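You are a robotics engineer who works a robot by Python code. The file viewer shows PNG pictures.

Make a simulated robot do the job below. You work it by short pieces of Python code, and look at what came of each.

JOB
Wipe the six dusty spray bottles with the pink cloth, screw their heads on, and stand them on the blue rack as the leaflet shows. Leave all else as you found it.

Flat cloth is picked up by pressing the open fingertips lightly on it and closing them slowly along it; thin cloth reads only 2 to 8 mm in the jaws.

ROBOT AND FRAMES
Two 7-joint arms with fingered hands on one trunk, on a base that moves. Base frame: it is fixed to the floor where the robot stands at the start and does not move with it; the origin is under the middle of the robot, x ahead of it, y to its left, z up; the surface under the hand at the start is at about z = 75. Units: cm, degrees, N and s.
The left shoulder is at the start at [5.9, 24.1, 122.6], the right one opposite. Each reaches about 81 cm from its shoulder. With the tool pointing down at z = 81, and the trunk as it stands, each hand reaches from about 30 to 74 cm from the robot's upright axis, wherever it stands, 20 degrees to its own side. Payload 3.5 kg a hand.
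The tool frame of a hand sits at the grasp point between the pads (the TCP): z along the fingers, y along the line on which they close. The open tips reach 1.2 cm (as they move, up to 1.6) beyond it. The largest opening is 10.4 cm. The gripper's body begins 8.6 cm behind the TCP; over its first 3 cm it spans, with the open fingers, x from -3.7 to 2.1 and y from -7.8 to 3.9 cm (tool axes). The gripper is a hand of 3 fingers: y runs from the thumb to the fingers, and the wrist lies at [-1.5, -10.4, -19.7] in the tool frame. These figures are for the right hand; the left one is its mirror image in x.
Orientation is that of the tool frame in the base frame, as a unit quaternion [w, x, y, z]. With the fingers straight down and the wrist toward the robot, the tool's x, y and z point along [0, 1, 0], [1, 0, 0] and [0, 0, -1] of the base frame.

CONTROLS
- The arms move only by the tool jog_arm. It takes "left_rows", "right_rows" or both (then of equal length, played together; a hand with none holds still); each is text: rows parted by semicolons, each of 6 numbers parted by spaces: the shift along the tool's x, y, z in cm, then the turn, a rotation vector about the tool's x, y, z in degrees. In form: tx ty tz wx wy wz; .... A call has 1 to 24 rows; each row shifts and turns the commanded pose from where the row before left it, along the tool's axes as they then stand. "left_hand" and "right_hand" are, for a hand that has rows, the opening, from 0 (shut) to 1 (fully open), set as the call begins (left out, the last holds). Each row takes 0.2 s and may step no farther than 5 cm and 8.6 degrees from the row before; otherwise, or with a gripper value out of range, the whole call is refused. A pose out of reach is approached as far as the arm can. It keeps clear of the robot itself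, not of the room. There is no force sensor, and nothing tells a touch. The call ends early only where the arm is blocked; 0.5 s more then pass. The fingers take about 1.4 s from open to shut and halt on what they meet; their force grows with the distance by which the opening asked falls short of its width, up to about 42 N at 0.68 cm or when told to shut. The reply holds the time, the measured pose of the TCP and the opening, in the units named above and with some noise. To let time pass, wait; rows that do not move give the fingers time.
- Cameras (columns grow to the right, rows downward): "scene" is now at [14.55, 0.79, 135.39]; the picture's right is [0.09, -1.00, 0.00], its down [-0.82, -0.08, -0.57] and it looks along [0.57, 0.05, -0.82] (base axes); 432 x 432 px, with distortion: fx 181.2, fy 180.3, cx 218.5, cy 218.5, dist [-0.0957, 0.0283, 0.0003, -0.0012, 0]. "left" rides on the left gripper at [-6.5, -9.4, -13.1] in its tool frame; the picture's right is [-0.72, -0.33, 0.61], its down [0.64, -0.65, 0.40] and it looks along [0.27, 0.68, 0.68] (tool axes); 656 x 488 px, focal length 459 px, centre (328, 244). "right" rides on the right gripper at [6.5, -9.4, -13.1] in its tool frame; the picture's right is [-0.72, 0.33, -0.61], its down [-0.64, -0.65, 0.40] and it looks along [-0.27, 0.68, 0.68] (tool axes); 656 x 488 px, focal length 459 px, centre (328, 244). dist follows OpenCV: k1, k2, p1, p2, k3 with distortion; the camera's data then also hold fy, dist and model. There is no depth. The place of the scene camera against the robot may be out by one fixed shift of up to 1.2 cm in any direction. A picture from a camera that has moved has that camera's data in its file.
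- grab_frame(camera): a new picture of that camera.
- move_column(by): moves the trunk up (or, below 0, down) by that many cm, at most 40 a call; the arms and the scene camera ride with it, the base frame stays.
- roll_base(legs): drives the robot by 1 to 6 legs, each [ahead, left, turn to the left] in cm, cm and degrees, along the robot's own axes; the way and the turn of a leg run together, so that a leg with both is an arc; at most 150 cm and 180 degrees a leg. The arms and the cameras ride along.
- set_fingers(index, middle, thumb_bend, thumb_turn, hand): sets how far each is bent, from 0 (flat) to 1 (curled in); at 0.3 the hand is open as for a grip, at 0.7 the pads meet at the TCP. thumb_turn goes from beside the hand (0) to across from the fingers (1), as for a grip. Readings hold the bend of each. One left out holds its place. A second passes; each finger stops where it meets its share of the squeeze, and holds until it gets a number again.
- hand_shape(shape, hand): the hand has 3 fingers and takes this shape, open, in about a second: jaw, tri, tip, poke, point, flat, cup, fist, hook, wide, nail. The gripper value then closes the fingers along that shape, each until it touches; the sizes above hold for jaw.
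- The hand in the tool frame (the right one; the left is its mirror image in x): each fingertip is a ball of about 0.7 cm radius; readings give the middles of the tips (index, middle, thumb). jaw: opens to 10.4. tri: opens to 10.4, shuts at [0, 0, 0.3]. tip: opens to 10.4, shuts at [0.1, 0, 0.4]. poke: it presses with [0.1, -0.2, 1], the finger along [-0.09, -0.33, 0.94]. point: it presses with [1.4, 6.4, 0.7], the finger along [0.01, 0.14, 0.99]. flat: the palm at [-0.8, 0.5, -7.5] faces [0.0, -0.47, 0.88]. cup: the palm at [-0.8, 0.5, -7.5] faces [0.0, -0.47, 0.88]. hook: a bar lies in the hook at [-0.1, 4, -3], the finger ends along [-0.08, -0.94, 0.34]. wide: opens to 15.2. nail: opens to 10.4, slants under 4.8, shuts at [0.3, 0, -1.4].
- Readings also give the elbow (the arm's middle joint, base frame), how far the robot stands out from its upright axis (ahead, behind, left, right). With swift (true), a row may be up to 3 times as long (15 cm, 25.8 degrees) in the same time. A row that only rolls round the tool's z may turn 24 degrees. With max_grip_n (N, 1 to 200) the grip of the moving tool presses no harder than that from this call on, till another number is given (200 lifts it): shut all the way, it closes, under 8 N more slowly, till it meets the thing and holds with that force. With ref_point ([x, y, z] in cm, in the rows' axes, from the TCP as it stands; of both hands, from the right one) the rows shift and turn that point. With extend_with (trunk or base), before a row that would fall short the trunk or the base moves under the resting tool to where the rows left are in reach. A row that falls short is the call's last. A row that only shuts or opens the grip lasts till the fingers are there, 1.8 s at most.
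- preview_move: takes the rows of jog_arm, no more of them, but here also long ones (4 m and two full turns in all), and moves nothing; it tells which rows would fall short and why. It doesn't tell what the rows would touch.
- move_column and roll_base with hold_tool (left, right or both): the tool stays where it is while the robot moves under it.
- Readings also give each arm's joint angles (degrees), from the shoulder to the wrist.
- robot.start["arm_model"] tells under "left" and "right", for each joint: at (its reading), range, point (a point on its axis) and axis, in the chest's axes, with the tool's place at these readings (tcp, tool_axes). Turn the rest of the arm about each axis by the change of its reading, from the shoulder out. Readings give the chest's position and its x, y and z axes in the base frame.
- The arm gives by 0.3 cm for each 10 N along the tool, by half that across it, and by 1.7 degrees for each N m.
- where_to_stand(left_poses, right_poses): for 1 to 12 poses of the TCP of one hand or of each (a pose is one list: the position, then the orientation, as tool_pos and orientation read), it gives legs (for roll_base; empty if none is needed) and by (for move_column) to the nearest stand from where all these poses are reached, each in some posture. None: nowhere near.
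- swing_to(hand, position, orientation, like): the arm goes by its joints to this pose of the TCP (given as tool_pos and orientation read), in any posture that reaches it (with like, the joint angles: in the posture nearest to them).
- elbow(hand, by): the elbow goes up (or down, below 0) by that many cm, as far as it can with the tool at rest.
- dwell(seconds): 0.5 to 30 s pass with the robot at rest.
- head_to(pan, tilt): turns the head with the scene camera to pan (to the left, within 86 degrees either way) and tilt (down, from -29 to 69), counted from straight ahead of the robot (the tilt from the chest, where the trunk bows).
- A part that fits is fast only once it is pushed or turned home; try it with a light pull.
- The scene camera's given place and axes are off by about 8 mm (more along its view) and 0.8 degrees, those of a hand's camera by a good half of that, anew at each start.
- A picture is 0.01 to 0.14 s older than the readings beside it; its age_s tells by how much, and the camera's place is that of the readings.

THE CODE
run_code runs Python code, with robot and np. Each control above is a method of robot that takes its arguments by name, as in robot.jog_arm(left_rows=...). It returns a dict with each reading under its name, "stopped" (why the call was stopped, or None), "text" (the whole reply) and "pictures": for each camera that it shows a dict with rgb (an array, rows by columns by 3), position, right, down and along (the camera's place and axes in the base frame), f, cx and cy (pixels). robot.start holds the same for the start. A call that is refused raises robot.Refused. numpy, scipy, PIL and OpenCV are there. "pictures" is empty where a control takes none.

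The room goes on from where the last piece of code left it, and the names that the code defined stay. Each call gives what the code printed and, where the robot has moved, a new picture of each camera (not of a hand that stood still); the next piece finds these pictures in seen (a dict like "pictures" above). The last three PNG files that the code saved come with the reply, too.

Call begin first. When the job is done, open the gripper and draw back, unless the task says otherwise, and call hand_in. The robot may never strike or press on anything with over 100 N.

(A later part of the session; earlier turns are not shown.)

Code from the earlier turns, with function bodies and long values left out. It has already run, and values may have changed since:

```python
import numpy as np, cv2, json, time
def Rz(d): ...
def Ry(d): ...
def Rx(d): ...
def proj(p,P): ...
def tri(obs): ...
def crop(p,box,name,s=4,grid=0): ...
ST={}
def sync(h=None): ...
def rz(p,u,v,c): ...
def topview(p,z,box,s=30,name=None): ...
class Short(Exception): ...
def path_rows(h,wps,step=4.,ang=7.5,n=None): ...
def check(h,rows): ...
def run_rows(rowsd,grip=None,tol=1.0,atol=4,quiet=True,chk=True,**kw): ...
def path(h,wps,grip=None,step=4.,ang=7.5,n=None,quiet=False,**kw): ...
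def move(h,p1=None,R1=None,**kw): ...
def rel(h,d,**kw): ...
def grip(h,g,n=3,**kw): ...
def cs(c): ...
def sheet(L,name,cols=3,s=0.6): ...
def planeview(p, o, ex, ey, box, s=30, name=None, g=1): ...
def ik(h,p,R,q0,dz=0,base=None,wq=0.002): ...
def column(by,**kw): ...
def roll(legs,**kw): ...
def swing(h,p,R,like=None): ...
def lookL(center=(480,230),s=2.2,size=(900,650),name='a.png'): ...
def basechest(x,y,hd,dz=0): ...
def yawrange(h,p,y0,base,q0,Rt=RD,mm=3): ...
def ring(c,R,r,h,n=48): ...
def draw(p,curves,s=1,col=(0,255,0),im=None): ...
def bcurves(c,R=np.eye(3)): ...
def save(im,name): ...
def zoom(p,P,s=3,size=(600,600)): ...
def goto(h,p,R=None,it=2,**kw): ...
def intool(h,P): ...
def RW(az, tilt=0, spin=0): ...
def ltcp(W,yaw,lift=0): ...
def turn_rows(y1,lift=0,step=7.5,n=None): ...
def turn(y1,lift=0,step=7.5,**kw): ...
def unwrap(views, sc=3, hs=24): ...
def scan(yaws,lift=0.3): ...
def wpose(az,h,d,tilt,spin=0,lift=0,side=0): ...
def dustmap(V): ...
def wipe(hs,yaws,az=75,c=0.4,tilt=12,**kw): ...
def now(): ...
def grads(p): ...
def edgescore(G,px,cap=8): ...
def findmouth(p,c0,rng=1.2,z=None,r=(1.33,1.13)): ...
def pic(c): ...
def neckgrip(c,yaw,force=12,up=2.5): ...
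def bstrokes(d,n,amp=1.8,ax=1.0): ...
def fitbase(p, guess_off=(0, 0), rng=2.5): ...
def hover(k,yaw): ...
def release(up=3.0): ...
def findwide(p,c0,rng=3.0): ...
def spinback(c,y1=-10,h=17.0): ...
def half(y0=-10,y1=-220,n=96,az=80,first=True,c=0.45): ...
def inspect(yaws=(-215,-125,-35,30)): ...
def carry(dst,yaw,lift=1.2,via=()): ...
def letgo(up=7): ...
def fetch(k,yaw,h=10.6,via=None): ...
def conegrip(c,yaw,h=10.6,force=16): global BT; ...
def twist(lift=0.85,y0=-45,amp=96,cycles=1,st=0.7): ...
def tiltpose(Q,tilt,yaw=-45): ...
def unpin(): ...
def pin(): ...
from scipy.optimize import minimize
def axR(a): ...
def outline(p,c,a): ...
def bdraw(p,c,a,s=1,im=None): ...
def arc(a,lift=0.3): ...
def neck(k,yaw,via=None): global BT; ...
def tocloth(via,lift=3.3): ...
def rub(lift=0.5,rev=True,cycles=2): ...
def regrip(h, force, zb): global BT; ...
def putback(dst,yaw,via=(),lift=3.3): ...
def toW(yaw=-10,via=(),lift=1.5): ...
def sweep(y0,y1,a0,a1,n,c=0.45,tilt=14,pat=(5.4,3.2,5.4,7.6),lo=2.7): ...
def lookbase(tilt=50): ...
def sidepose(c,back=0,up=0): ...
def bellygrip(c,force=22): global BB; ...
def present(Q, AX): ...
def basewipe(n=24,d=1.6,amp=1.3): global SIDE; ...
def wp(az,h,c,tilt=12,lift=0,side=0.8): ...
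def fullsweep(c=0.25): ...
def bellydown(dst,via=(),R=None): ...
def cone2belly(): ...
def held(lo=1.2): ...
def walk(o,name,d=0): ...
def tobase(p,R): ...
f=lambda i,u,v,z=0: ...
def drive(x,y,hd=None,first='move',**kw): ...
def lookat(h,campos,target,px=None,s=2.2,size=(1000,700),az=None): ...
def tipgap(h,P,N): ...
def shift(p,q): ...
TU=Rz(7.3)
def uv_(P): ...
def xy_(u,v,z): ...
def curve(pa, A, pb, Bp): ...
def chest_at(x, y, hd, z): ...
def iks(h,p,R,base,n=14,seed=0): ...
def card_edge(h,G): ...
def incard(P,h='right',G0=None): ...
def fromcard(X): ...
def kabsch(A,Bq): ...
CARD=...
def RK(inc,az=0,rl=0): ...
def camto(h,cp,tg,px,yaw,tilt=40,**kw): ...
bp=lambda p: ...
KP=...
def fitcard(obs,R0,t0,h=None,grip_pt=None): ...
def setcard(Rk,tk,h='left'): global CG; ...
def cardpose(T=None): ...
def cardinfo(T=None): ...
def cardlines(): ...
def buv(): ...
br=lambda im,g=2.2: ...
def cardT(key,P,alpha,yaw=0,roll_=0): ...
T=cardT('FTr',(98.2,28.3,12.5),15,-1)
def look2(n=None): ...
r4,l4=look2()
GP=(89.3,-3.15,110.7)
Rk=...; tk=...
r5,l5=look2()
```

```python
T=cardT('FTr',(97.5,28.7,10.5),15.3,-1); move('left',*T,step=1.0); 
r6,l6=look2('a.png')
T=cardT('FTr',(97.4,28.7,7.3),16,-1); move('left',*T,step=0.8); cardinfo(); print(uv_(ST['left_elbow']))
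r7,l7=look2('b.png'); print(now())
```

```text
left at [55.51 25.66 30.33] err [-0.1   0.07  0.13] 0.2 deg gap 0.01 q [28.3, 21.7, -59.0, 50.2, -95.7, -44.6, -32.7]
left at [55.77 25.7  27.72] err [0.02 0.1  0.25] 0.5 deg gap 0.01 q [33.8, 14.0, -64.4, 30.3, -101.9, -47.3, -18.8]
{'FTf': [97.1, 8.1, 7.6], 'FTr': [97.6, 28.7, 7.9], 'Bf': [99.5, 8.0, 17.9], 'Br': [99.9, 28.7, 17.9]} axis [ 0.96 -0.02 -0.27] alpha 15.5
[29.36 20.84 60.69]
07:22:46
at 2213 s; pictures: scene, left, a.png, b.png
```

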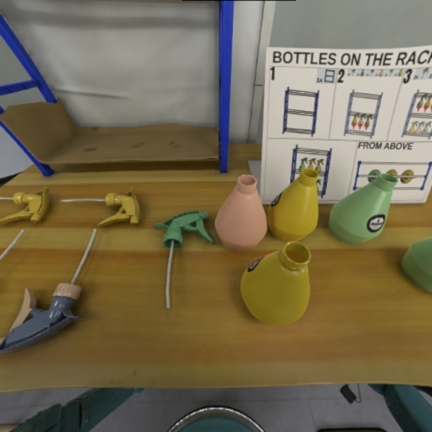

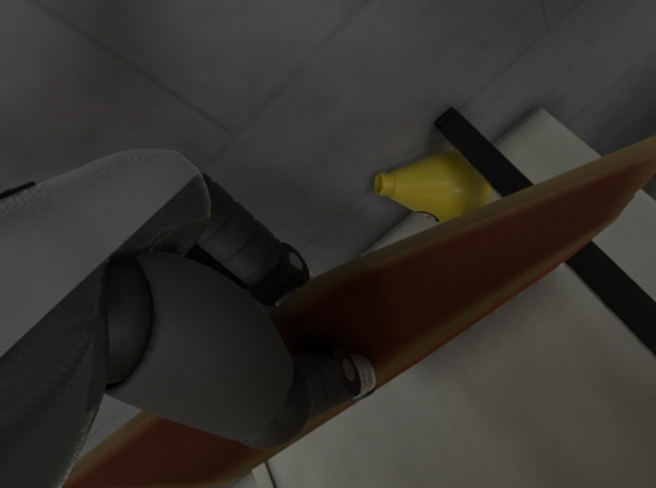

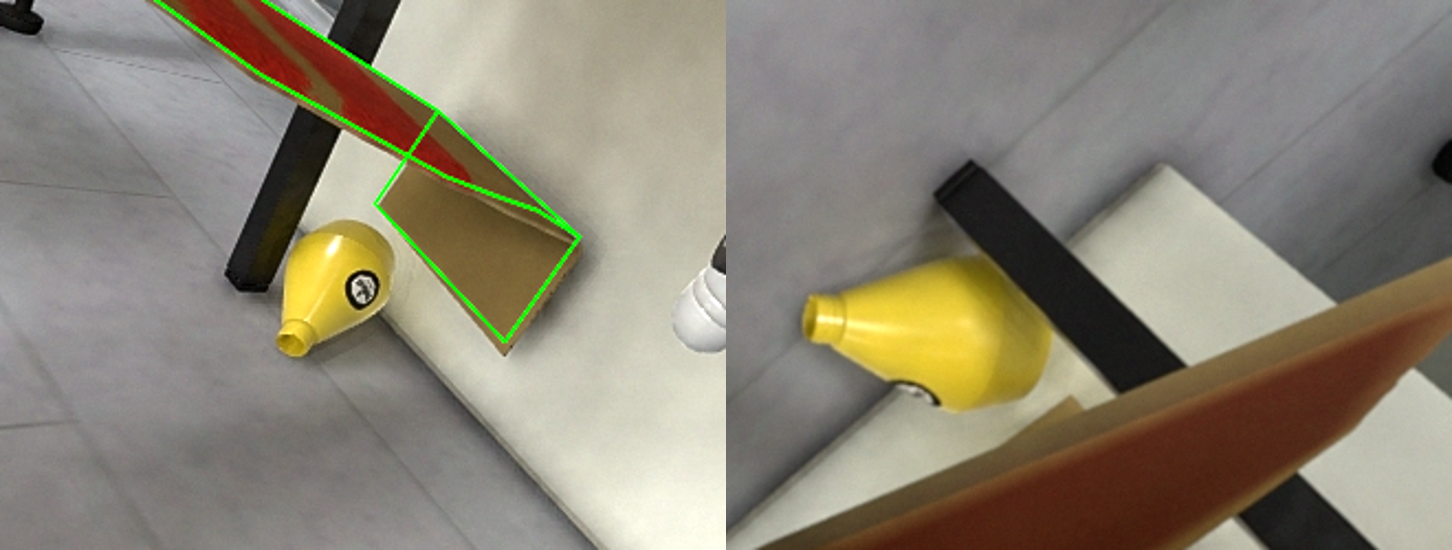

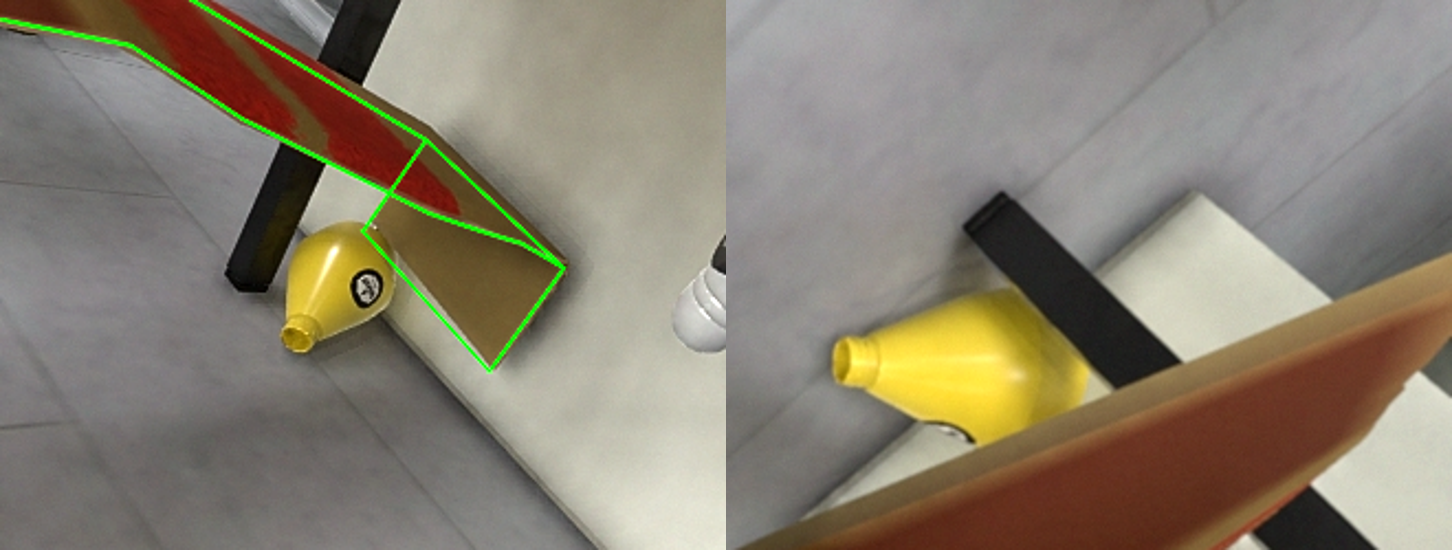

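```python
T=cardT('FTr',(96.6,28.4,5.6),18,-1); move('left',*T,step=0.8); 
r6,l6=look2('a.png')
T=cardT('FTr',(93.5,27.0,4.6),19,-1); move('left',*T,step=0.8); cardinfo(); print(uv_(ST['left_elbow']))
r7,l7=look2('b.png'); print(now())
```

```text
left at [55.8  25.5  27.39] err [0.08 0.22 0.28] 0.4 deg gap 0.01 q [32.9, 15.3, -62.8, 34.5, -99.7, -44.3, -23.0]
left at [53.02 23.67 27.  ] err [-0.18  0.13  0.23] 0.2 deg gap 0.01 q [28.8, 15.9, -61.5, 39.7, -97.8, -45.2, -28.1]
{'FTf': [92.9, 6.4, 4.6], 'FTr': [93.4, 27.0, 4.9], 'Bf': [95.9, 6.4, 14.8], 'Br': [96.3, 27.1, 14.8]} axis [ 0.95 -0.02 -0.32] alpha 18.9
[26.76 21.61 60.43]
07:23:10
at 2216 s; pictures: scene, left, a.png, b.png
```

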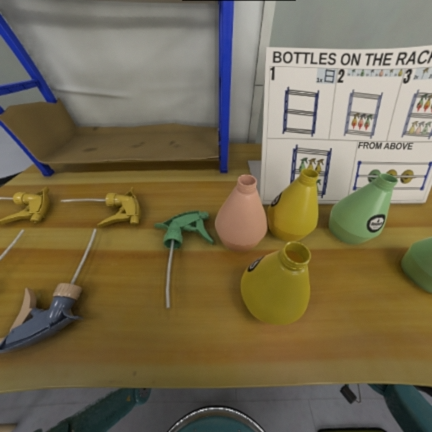

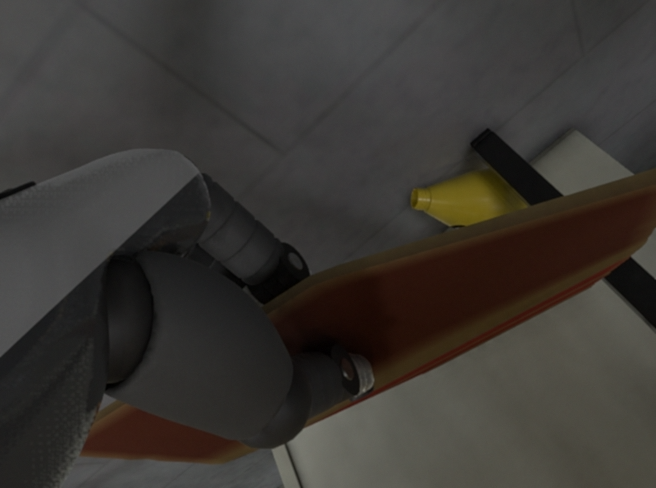

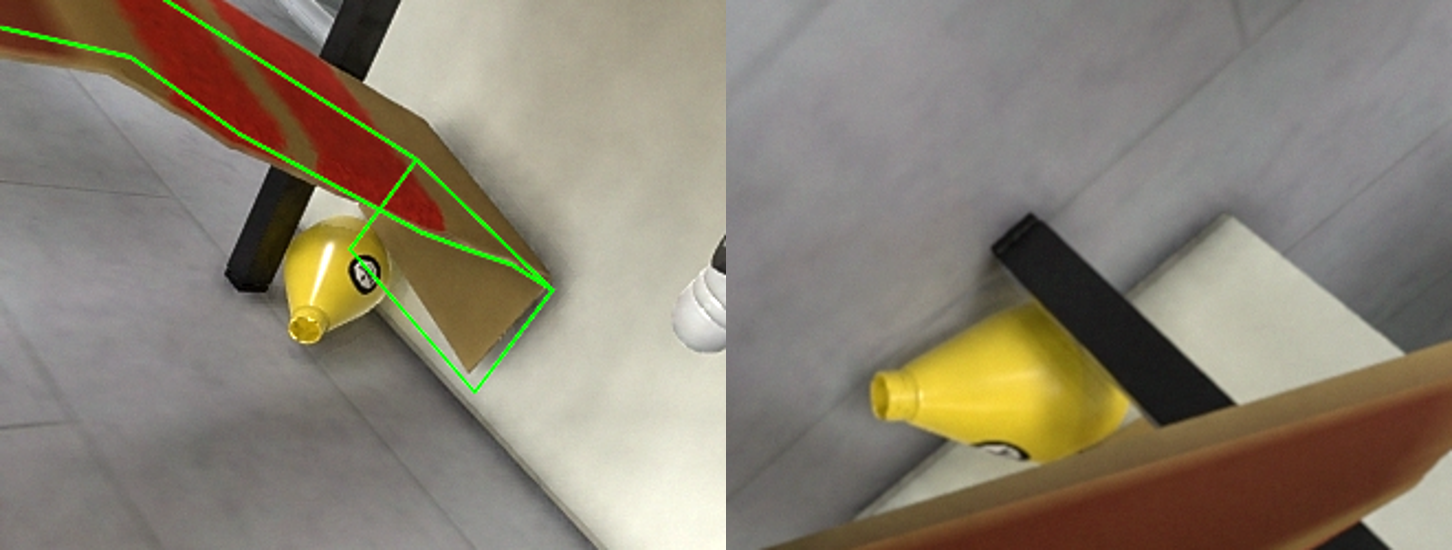

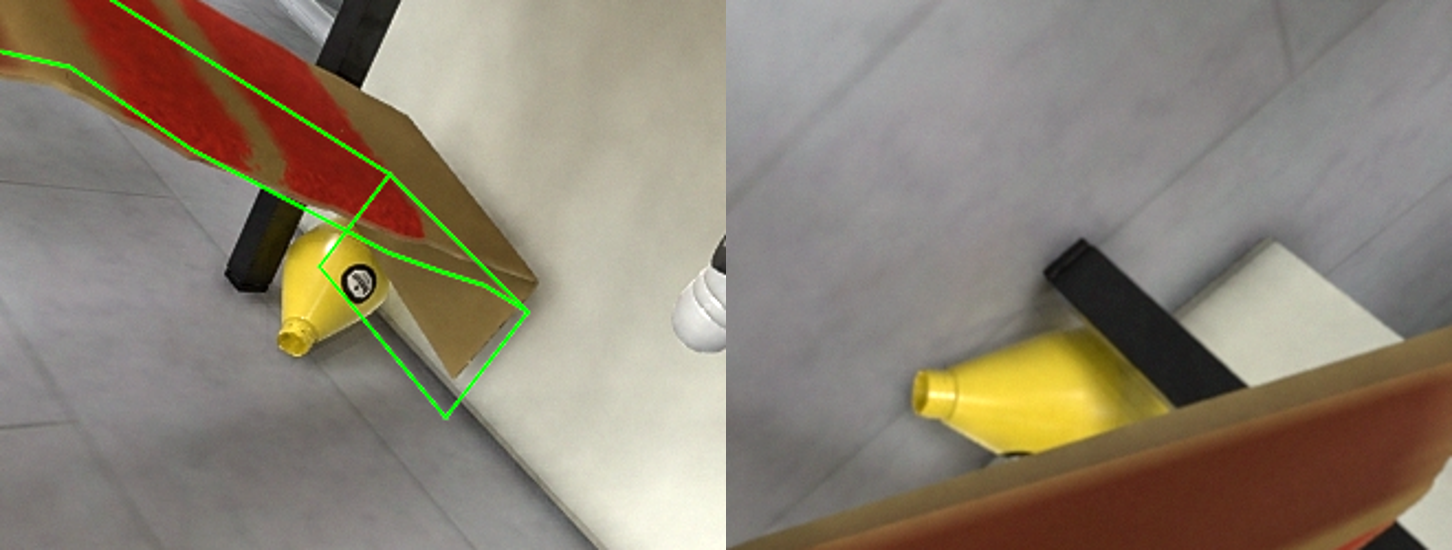

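```python
path('left',[cardT('FTr',(93.5,26.5,12),16,-1),cardT('FTr',(86,26.5,12),16,-1)],step=1.5)
r6,l6=look2('a.png')
b=xy_(0.5,-8.3,0); drive(b[0],b[1])
path('left',[cardT('FTr',(82.5,28,6),19,0),cardT('FTr',(82.5,28,1.6),23,0)],step=1.5); cardinfo()
r7,l7=look2('b.png'); print(now())
```

```text
left at [44.43 22.2  32.2 ] err [-0.3   0.23  0.03] 0.2 deg gap 0.01 q [12.3, 26.4, -58.1, 66.8, -95.6, -53.4, -41.1]
base [1.27, -8.15, 7.1] L [38.77 21.29 32.25] R [ 48.39 -26.13  38.52]
left at [44.14 22.77 26.34] err [0.08 0.06 0.01] 0.2 deg gap 0.01 q [23.5, 18.8, -58.2, 48.0, -93.3, -42.9, -35.6]
{'FTf': [82.5, 7.4, 1.5], 'FTr': [82.7, 28.0, 1.7], 'Bf': [86.2, 7.4, 11.4], 'Br': [86.3, 28.1, 11.4]} axis [ 0.92 -0.   -0.39] alpha 22.8
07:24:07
at 2224 s; pictures: scene, right, left, a.png, b.png
```

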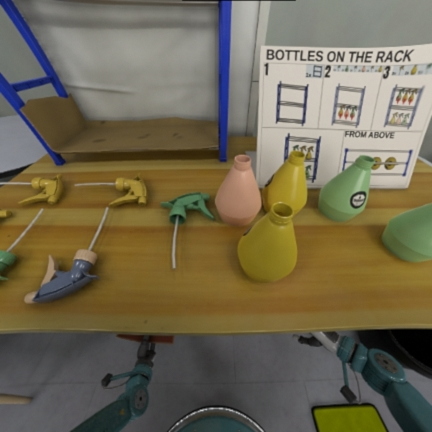

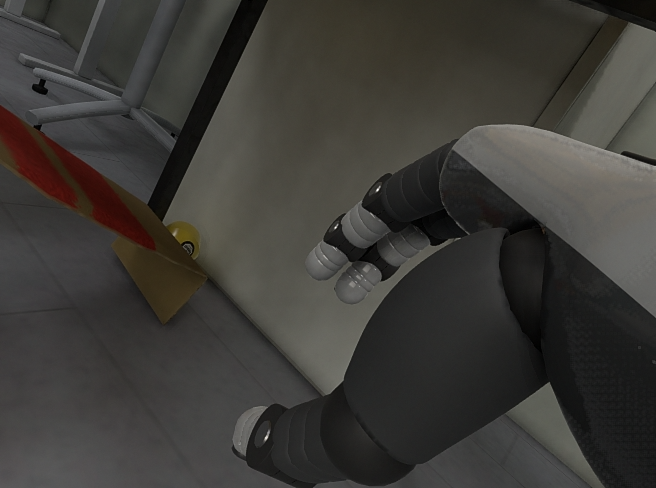

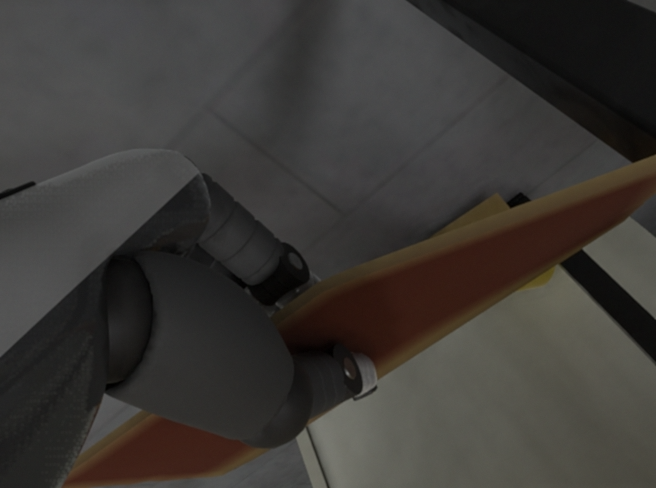

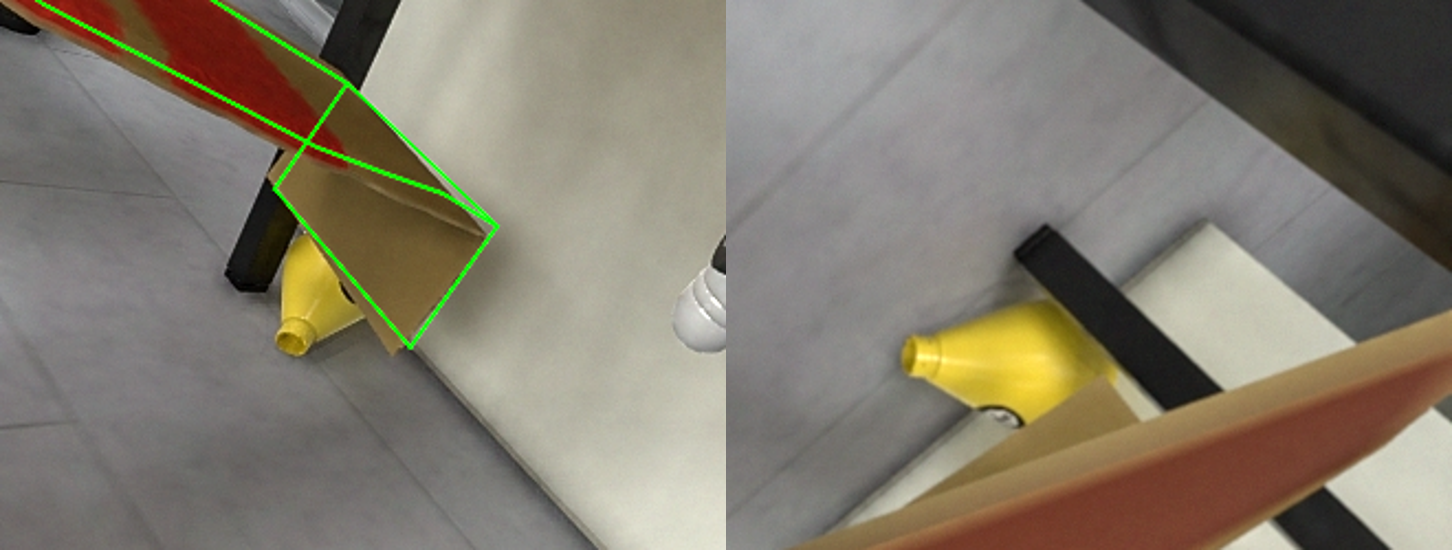

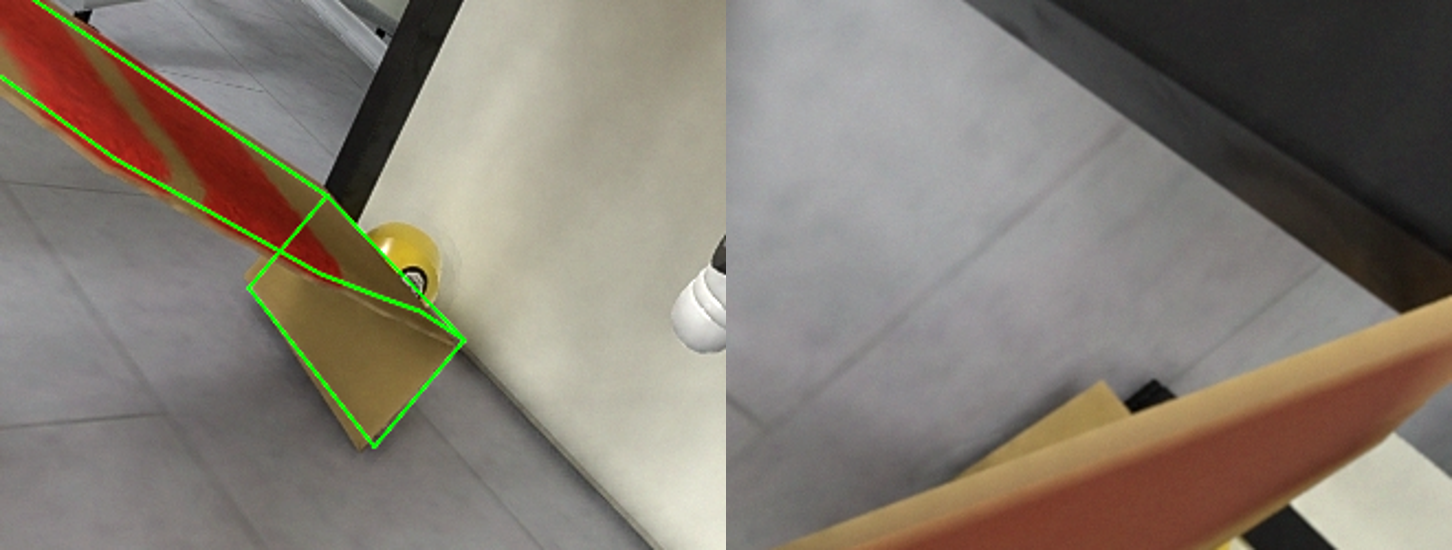

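```python
Rk,tk=fitcard([(r7,'FTf',(163,324)),(r7,'FTr',(111,245)),(r7,'Bf',(208,277)),(l7,'FTr',(497,193)),(l7,'crest',(318,283))],*cardpose(),h='left',grip_pt=GP); setcard(Rk,tk); cardinfo()
path('left',[cardT('FTr',(82.5,28,1.2),23,0),cardT('FTr',(85.5,28,1.2),23,0),cardT('FTr',(88,26,1.2),23,0)],step=1.0)
r6,l6=look2('a.png')
b=xy_(6.5,-10.5,0); drive(b[0],b[1],hold_tool='left')
path('left',[cardT('FTr',(91,24,1.2),23,0)],step=1.0)
path('left',[cardT('FTr',(88,24,1.5),23,0),cardT('FTr',(88,24,14),15,0)],step=1.5)
r7,l7=look2('b.png'); print(now())
```

```text
res [-0.1 -1.1  0.8  0.5 -0.7  0.1 -0.1 -0.  -0.   0.   0.2 -0.1 -0.2]
{'FTf': [82.0, 8.3, 0.6], 'FTr': [82.6, 28.8, 2.1], 'Bf': [85.7, 7.6, 10.5], 'Br': [86.2, 28.2, 11.8]} axis [ 0.92  0.   -0.39] alpha 22.9
left at [50.16 21.26 26.09] err [ 0.08 -0.1  -0.05] 0.3 deg gap 0.01 q [31.4, 13.1, -58.4, 39.5, -93.1, -38.6, -31.4]
base [8.21, -9.27, 7.2] L [50.15 21.29 26.04] R [ 54.93 -27.55  38.49]
left at [53.47 19.86 26.24] err [0.16 0.1  0.1 ] 0.2 deg gap 0.01 q [26.5, 15.9, -57.9, 45.6, -92.3, -40.7, -33.8]
left at [47.19 18.9  33.85] err [-0.05 -0.08  0.11] 0.2 deg gap 0.01 q [11.9, 26.3, -55.6, 72.5, -92.6, -51.5, -43.6]
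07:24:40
at 2234 s; pictures: scene, right, left, a.png, b.png
```

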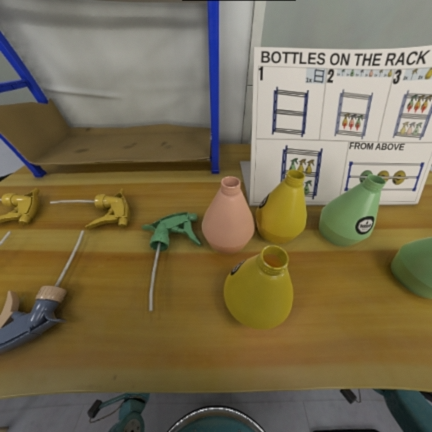

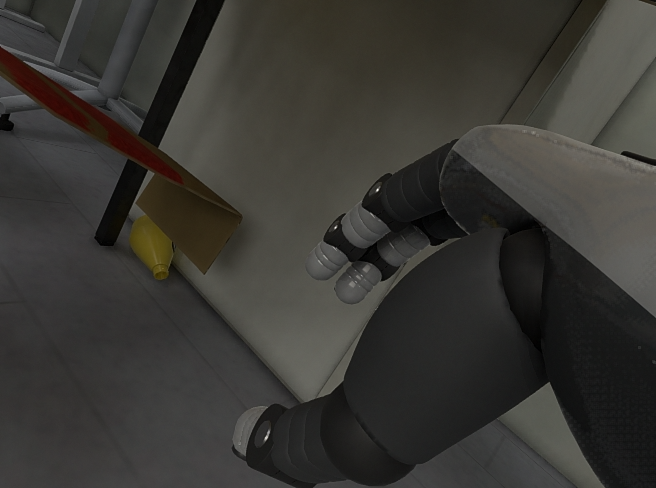

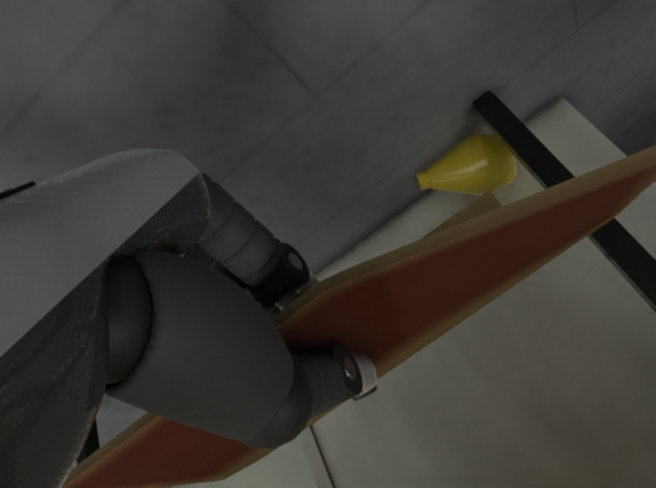

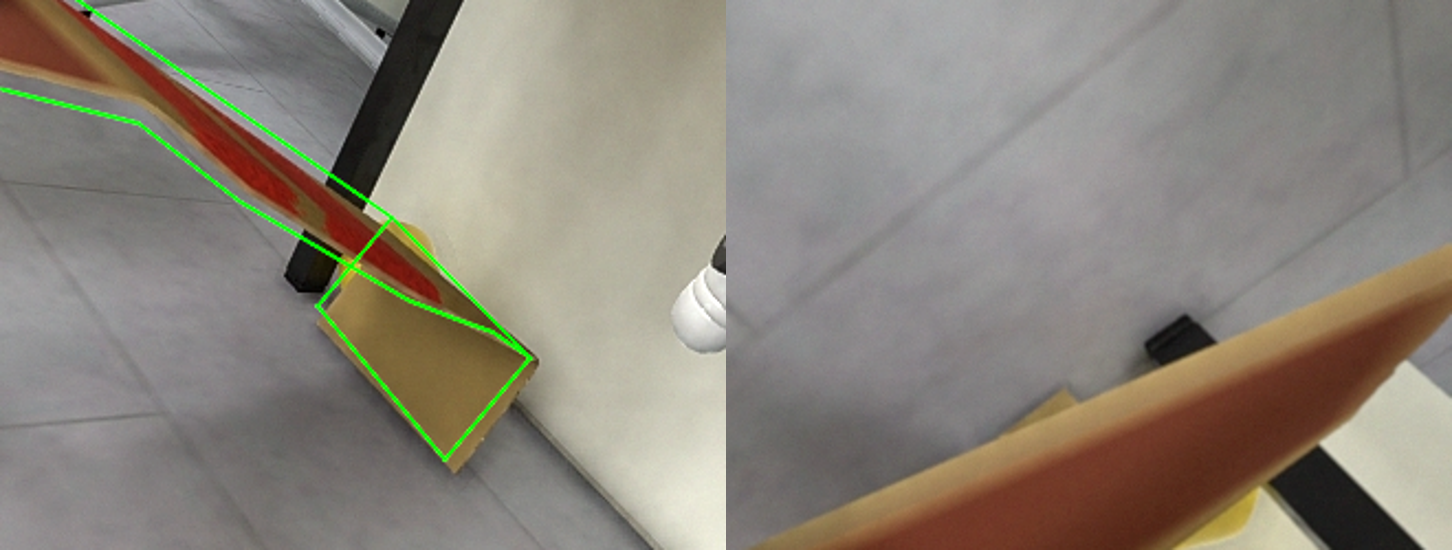

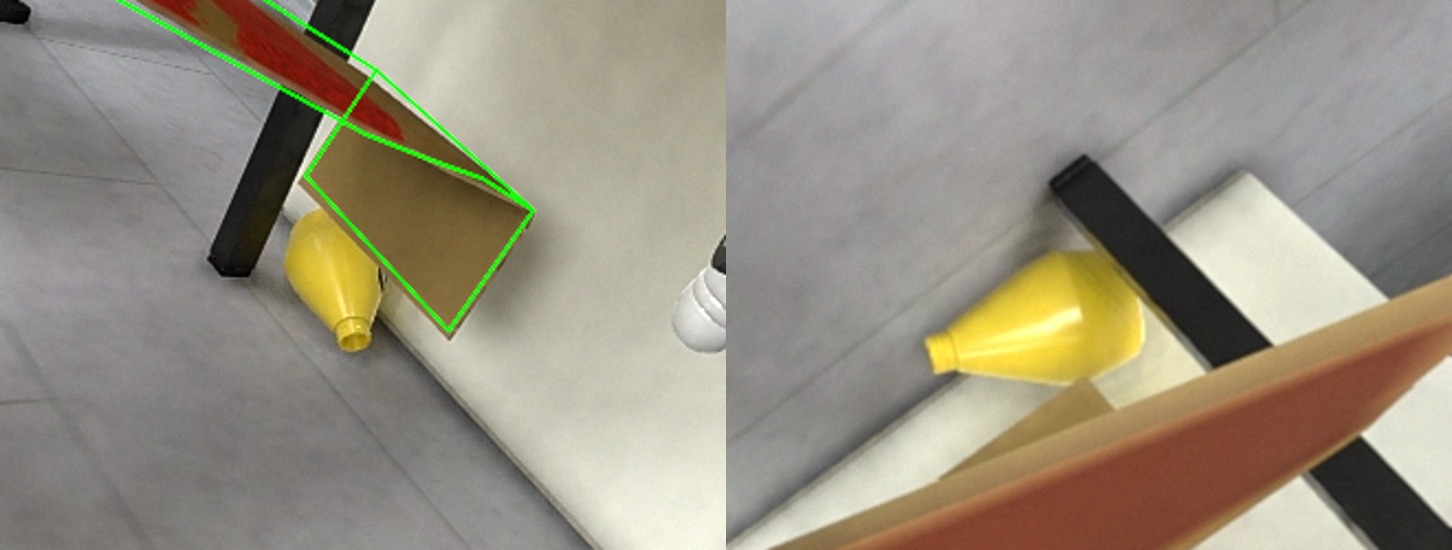

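```python
def lying(mouth,az):
    a=np.array([np.cos(np.radians(az))*0.948,np.sin(np.radians(az))*0.948,-0.319]); m=np.array([mouth[0],mouth[1],1.27+(mouth[2] if len(mouth)>2 else 0)])
    return m-12.9*a,a
def fitlying(pics,m0,az0,z0=0.,rng=1.5,daz=15):
    Gs=[]
    for p in pics:
        g=grads(p); Gs.append((np.ascontiguousarray(g[...,0]),np.ascontiguousarray(g[...,1])))
    def sc(x):
        c,a=lying([x[0],x[1],z0+x[3]],x[2]); s=0
        for p,G in zip(pics,Gs):
            for cv in outline(p,c,a): s+=edgescore(G,proj(p,cv),cap=12)*len(cv)
        return -s/100+0.3*x[3]**2
    best=min((minimize(sc,[m0[0]+a,m0[1]+b,az0+c,0],method='Nelder-Mead',options=dict(initial_simplex=np.array([m0[0]+a,m0[1]+b,az0+c,0])+np.vstack([np.zeros(4),np.diag([.5,.5,4,.3])]),maxfev=250)) for a,b,c in [(0,0,0),(rng,0,daz/2),(-rng,0,-daz/2),(0,rng,0),(0,-rng,0)]),key=lambda o:o.fun)
    x=best.x; c,a=lying([x[0],x[1],z0+x[3]],x[2]); print('fit',x,round(best.fun,2),'base',uv_(c),'mouth',uv_(c+12.9*a),'belly',uv_(c+3.65*a),'az_uv',x[2]-7.3); return c,a
M,e=tri([(r7,161,274),(l7,419,181)]); Bl,e2=tri([(r7,150,238),(l7,487,165)]); print(uv_(M),e,uv_(Bl),e2)
d=M-Bl; c,a=fitlying([r7,l7],M,np.degrees(np.arctan2(d[1],d[0])))
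sheet([np.array(crop(br(bdraw(r7,c,a)),(60,180,260,320),None,s=3.5)),np.array(crop(br(bdraw(l7,c,a)),(380,80,580,220),None,s=3.5))],'a.png',cols=2,s=1)
print([uv_(tri([(r7,*a_),(l7,*b_)])[0]) for a_,b_ in [((102,245),(473,104))]])
```

```text
[94.15 17.5   2.17] [0.24, 0.24] [96.26 26.47  4.93] [0.31, 0.31]
fit [ 91.92  29.65 -94.95   0.35] -11.33 base [97.54 29.68  5.73] mouth [94.95 17.73  1.62] belly [96.81 26.3   4.57] az_uv -102.24881538307339
[array([88.93, 29.34,  0.53])]
at 2234 s; pictures: a.png
```

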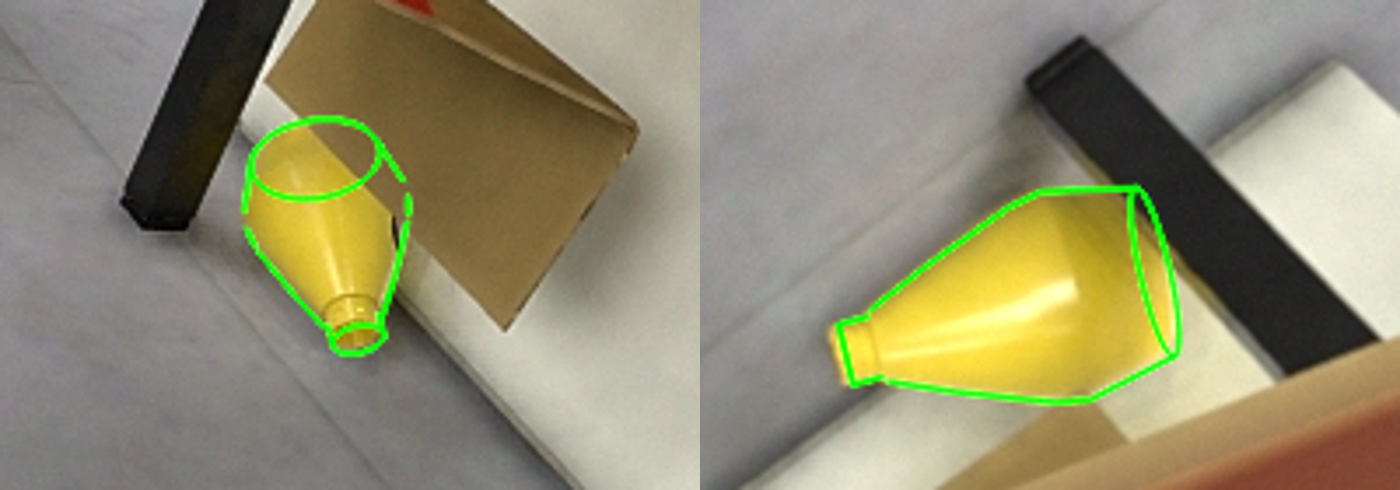

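```python
Rk,tk=fitcard([(r7,'FTf',(204,275)),(r7,'FTr',(136,202)),(r7,'Bf',(242,217)),(l7,'FTr',(493,193)),(l7,'crest',(316,285))],*cardpose(),h='left',grip_pt=GP); setcard(Rk,tk); cardinfo()
b=xy_(8.0,-14,0); drive(b[0],b[1]); print(buv())
path('left',[cardT('FTr',(89.5,20.2,8),18,0),cardT('FTr',(89.5,20.2,1.3),22.5,0)],step=1.5)
r6,l6=look2('a.png')
path('left',[cardT('FTr',(95.8,20.0,1.3),22.5,0)],step=0.8); print(uv_(ST['left_elbow']))
r6,l6=look2('b.png')
path('left',[cardT('FTr',(91,19,2),22,0),cardT('FTr',(88,19,15),14,0)],step=1.5)
r7,l7=look2('c.png'); print(now())
```

```text
res [-1.4 -3.1  0.9  0.3  0.3  0.2 -0.2 -0.2 -0.   0.   0.4  0.  -0.4]
{'FTf': [88.0, 3.4, 13.3], 'FTr': [88.0, 24.0, 13.4], 'Bf': [90.4, 3.5, 23.6], 'Br': [90.3, 24.2, 23.4]} axis [ 0.96  0.   -0.27] alpha 15.6
base [9.47, -12.93, 7.3] L [48.73 15.49 33.91] R [ 56.44 -31.03  38.47]
[  7.75 -14.03]
left at [51.89 15.75 26.03] err [ 0.01  0.11 -0.15] 0.4 deg gap 0.01 q [23.8, 15.8, -59.5, 44.8, -95.8, -44.9, -30.6]
left at [58.28 16.15 26.14] err [ 0.13 -0.1  -0.04] 0.3 deg gap 0.01 q [32.1, 12.1, -59.5, 36.6, -95.6, -39.9, -28.5]
[30.18 13.72 59.97]
left at [47.34 13.78 34.18] err [ 0.05 -0.07 -0.1 ] 0.4 deg gap 0.01 q [10.5, 24.8, -56.7, 71.9, -95.3, -54.4, -43.4]
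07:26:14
at 2244 s; pictures: scene, right, left, a.png, b.png, c.png
```

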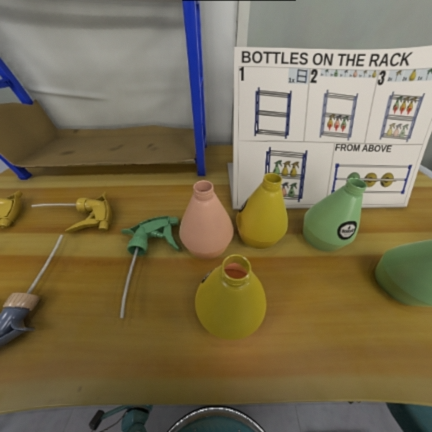

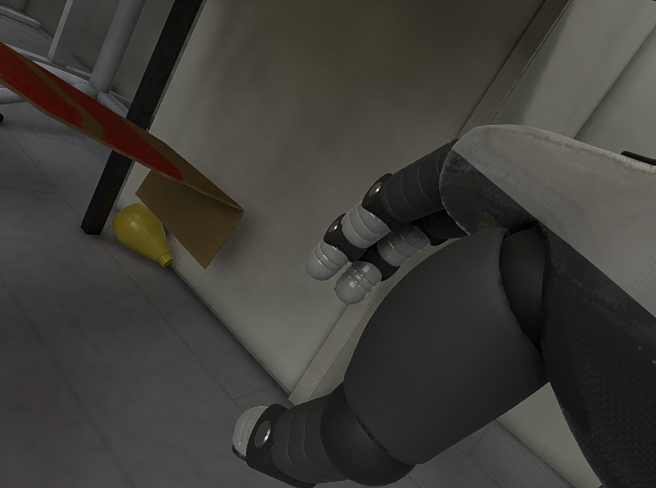

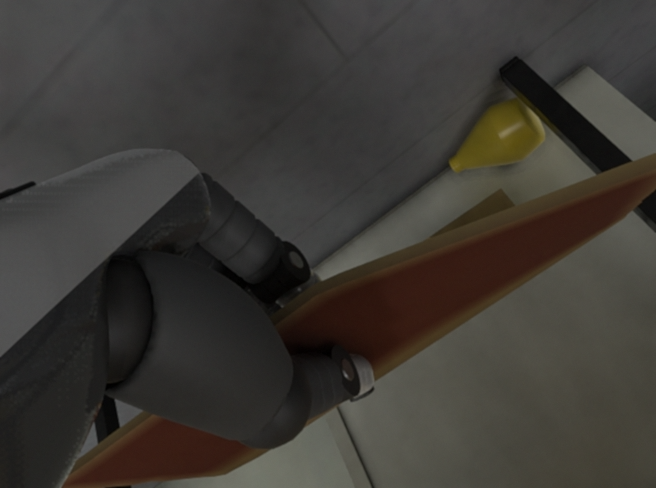

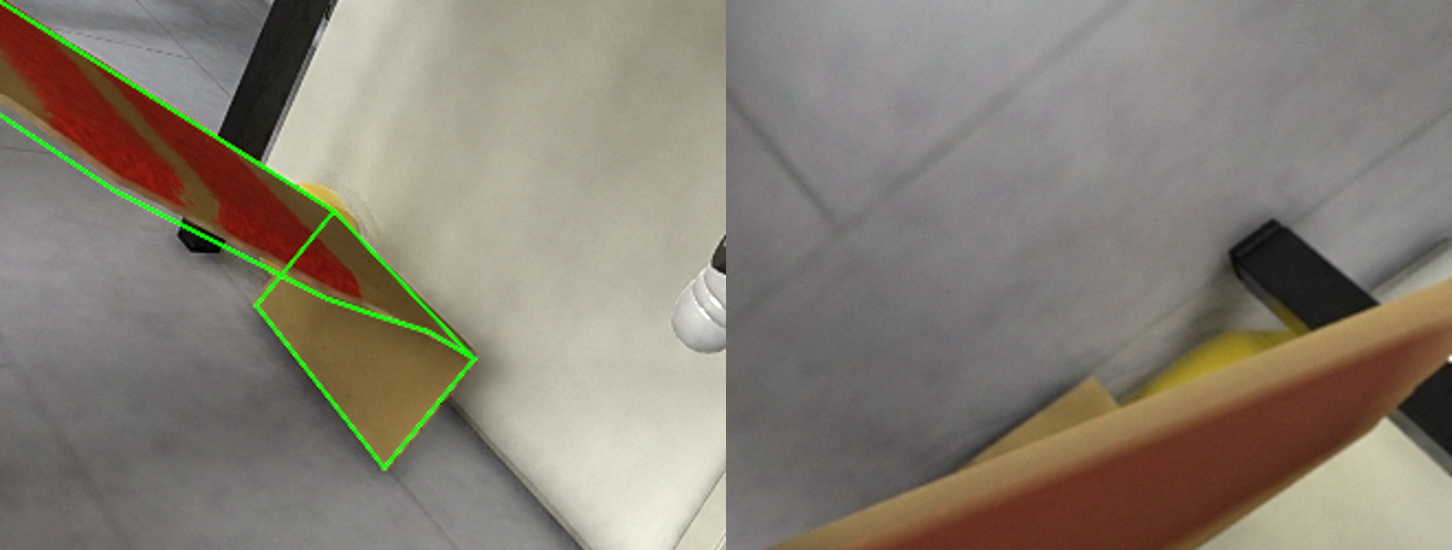

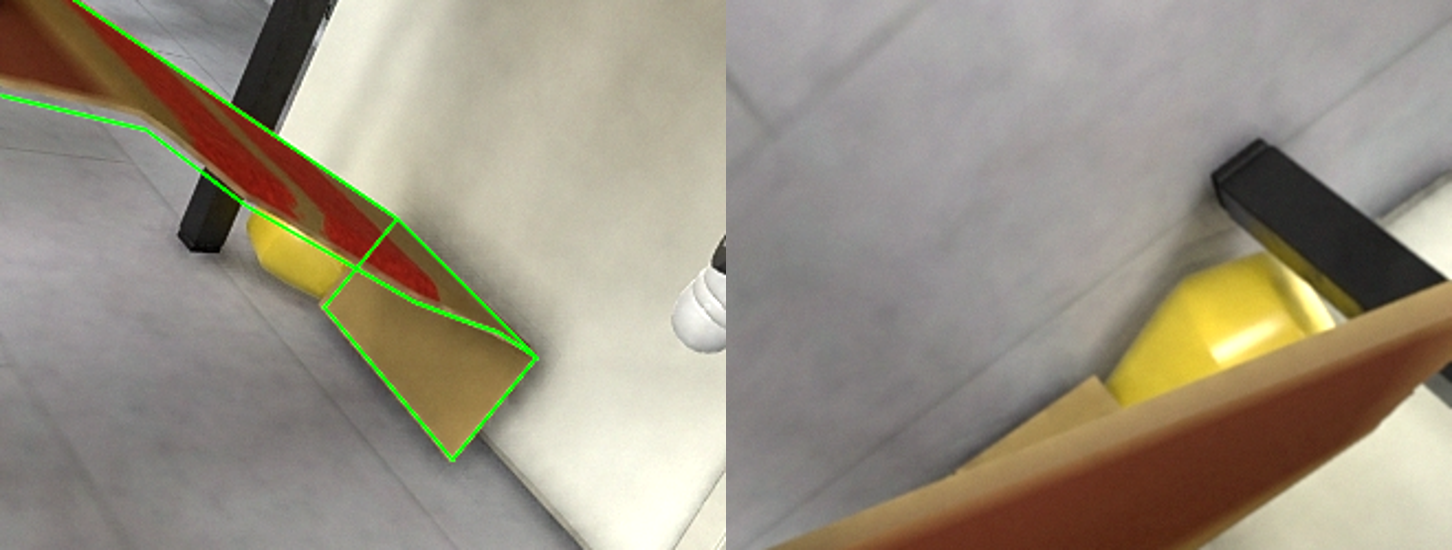

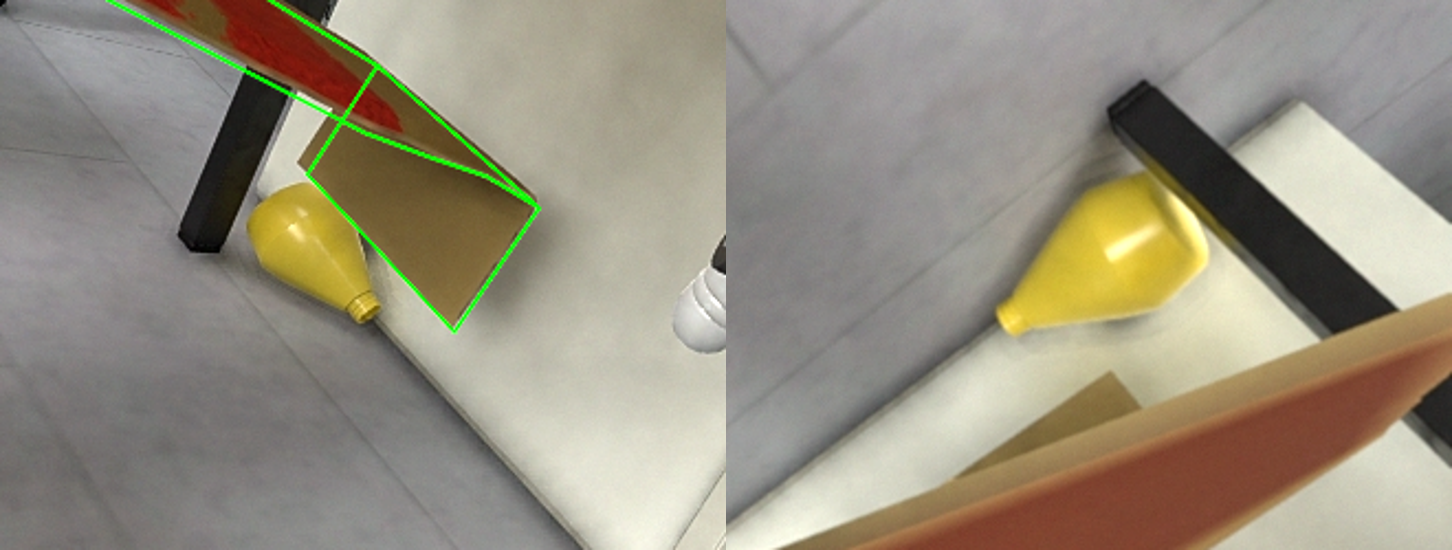

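```python
M,e=tri([(r7,169,262),(l7,453,167)]); print(uv_(M),e)
c,a=fitlying([r7,l7],M,-65)
Rk,tk=fitcard([(r7,'FTf',(205,269)),(r7,'FTr',(135,194)),(r7,'Bf',(243,211)),(l7,'FTr',(501,189)),(l7,'crest',(318,283))],*cardpose(),h='left',grip_pt=GP); setcard(Rk,tk); cardinfo()
b=xy_(7.5,-9.5,0); drive(b[0],b[1]); print(buv())
path('left',[cardT('FTr',(90,27.5,13),15,0),cardT('FTr',(97.2,28.0,12),15,0),cardT('FTr',(97.1,28.0,7.3),16,0)],step=1.2); cardinfo()
r6,l6=look2('a.png')
path('left',[cardT('FTr',(95.5,27.8,5.8),18,0),cardT('FTr',(92,27.3,4.2),20,0)],step=1.2)
r7,l7=look2('b.png'); print(now())
```

```text
[99.15 17.34  2.43] [0.06, 0.06]
fit [ 96.43  30.5  -59.28   0.71] -12.33 base [94.67 29.22  6.1 ] mouth [99.53 18.    1.98] belly [96.04 26.04  4.93] az_uv -66.58145139534462
res [-2.1 -1.9  1.6  0.3  0.4  0.1 -0.2 -0.3 -0.   0.   0.1  0.1 -0.3]
{'FTf': [87.7, -1.1, 14.7], 'FTr': [87.6, 19.5, 15.2], 'Bf': [89.8, -1.2, 25.0], 'Br': [89.7, 19.5, 25.3]} axis [ 0.97  0.01 -0.24] alpha 14.0
base [8.87, -8.34, 7.2] L [46.41 18.38 34.03] R [ 55.61 -26.61  38.34]
[ 7.74 -9.4 ]
left at [56.46 23.9  28.  ] err [ 0.22 -0.03  0.23] 0.6 deg gap 0.01 q [31.4, 15.8, -62.0, 36.2, -102.1, -46.6, -18.1]
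{'FTf': [97.4, 7.1, 7.6], 'FTr': [97.5, 27.7, 7.8], 'Bf': [99.8, 7.2, 17.9], 'Br': [99.8, 27.9, 17.8]} axis [ 0.96 -0.   -0.27] alpha 15.5
left at [52.73 22.67 27.55] err [-0.05 -0.11  0.26] 0.4 deg gap 0.01 q [24.8, 19.4, -58.7, 47.8, -97.2, -44.0, -28.0]
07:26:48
at 2251 s; pictures: scene, right, left, a.png, b.png
```

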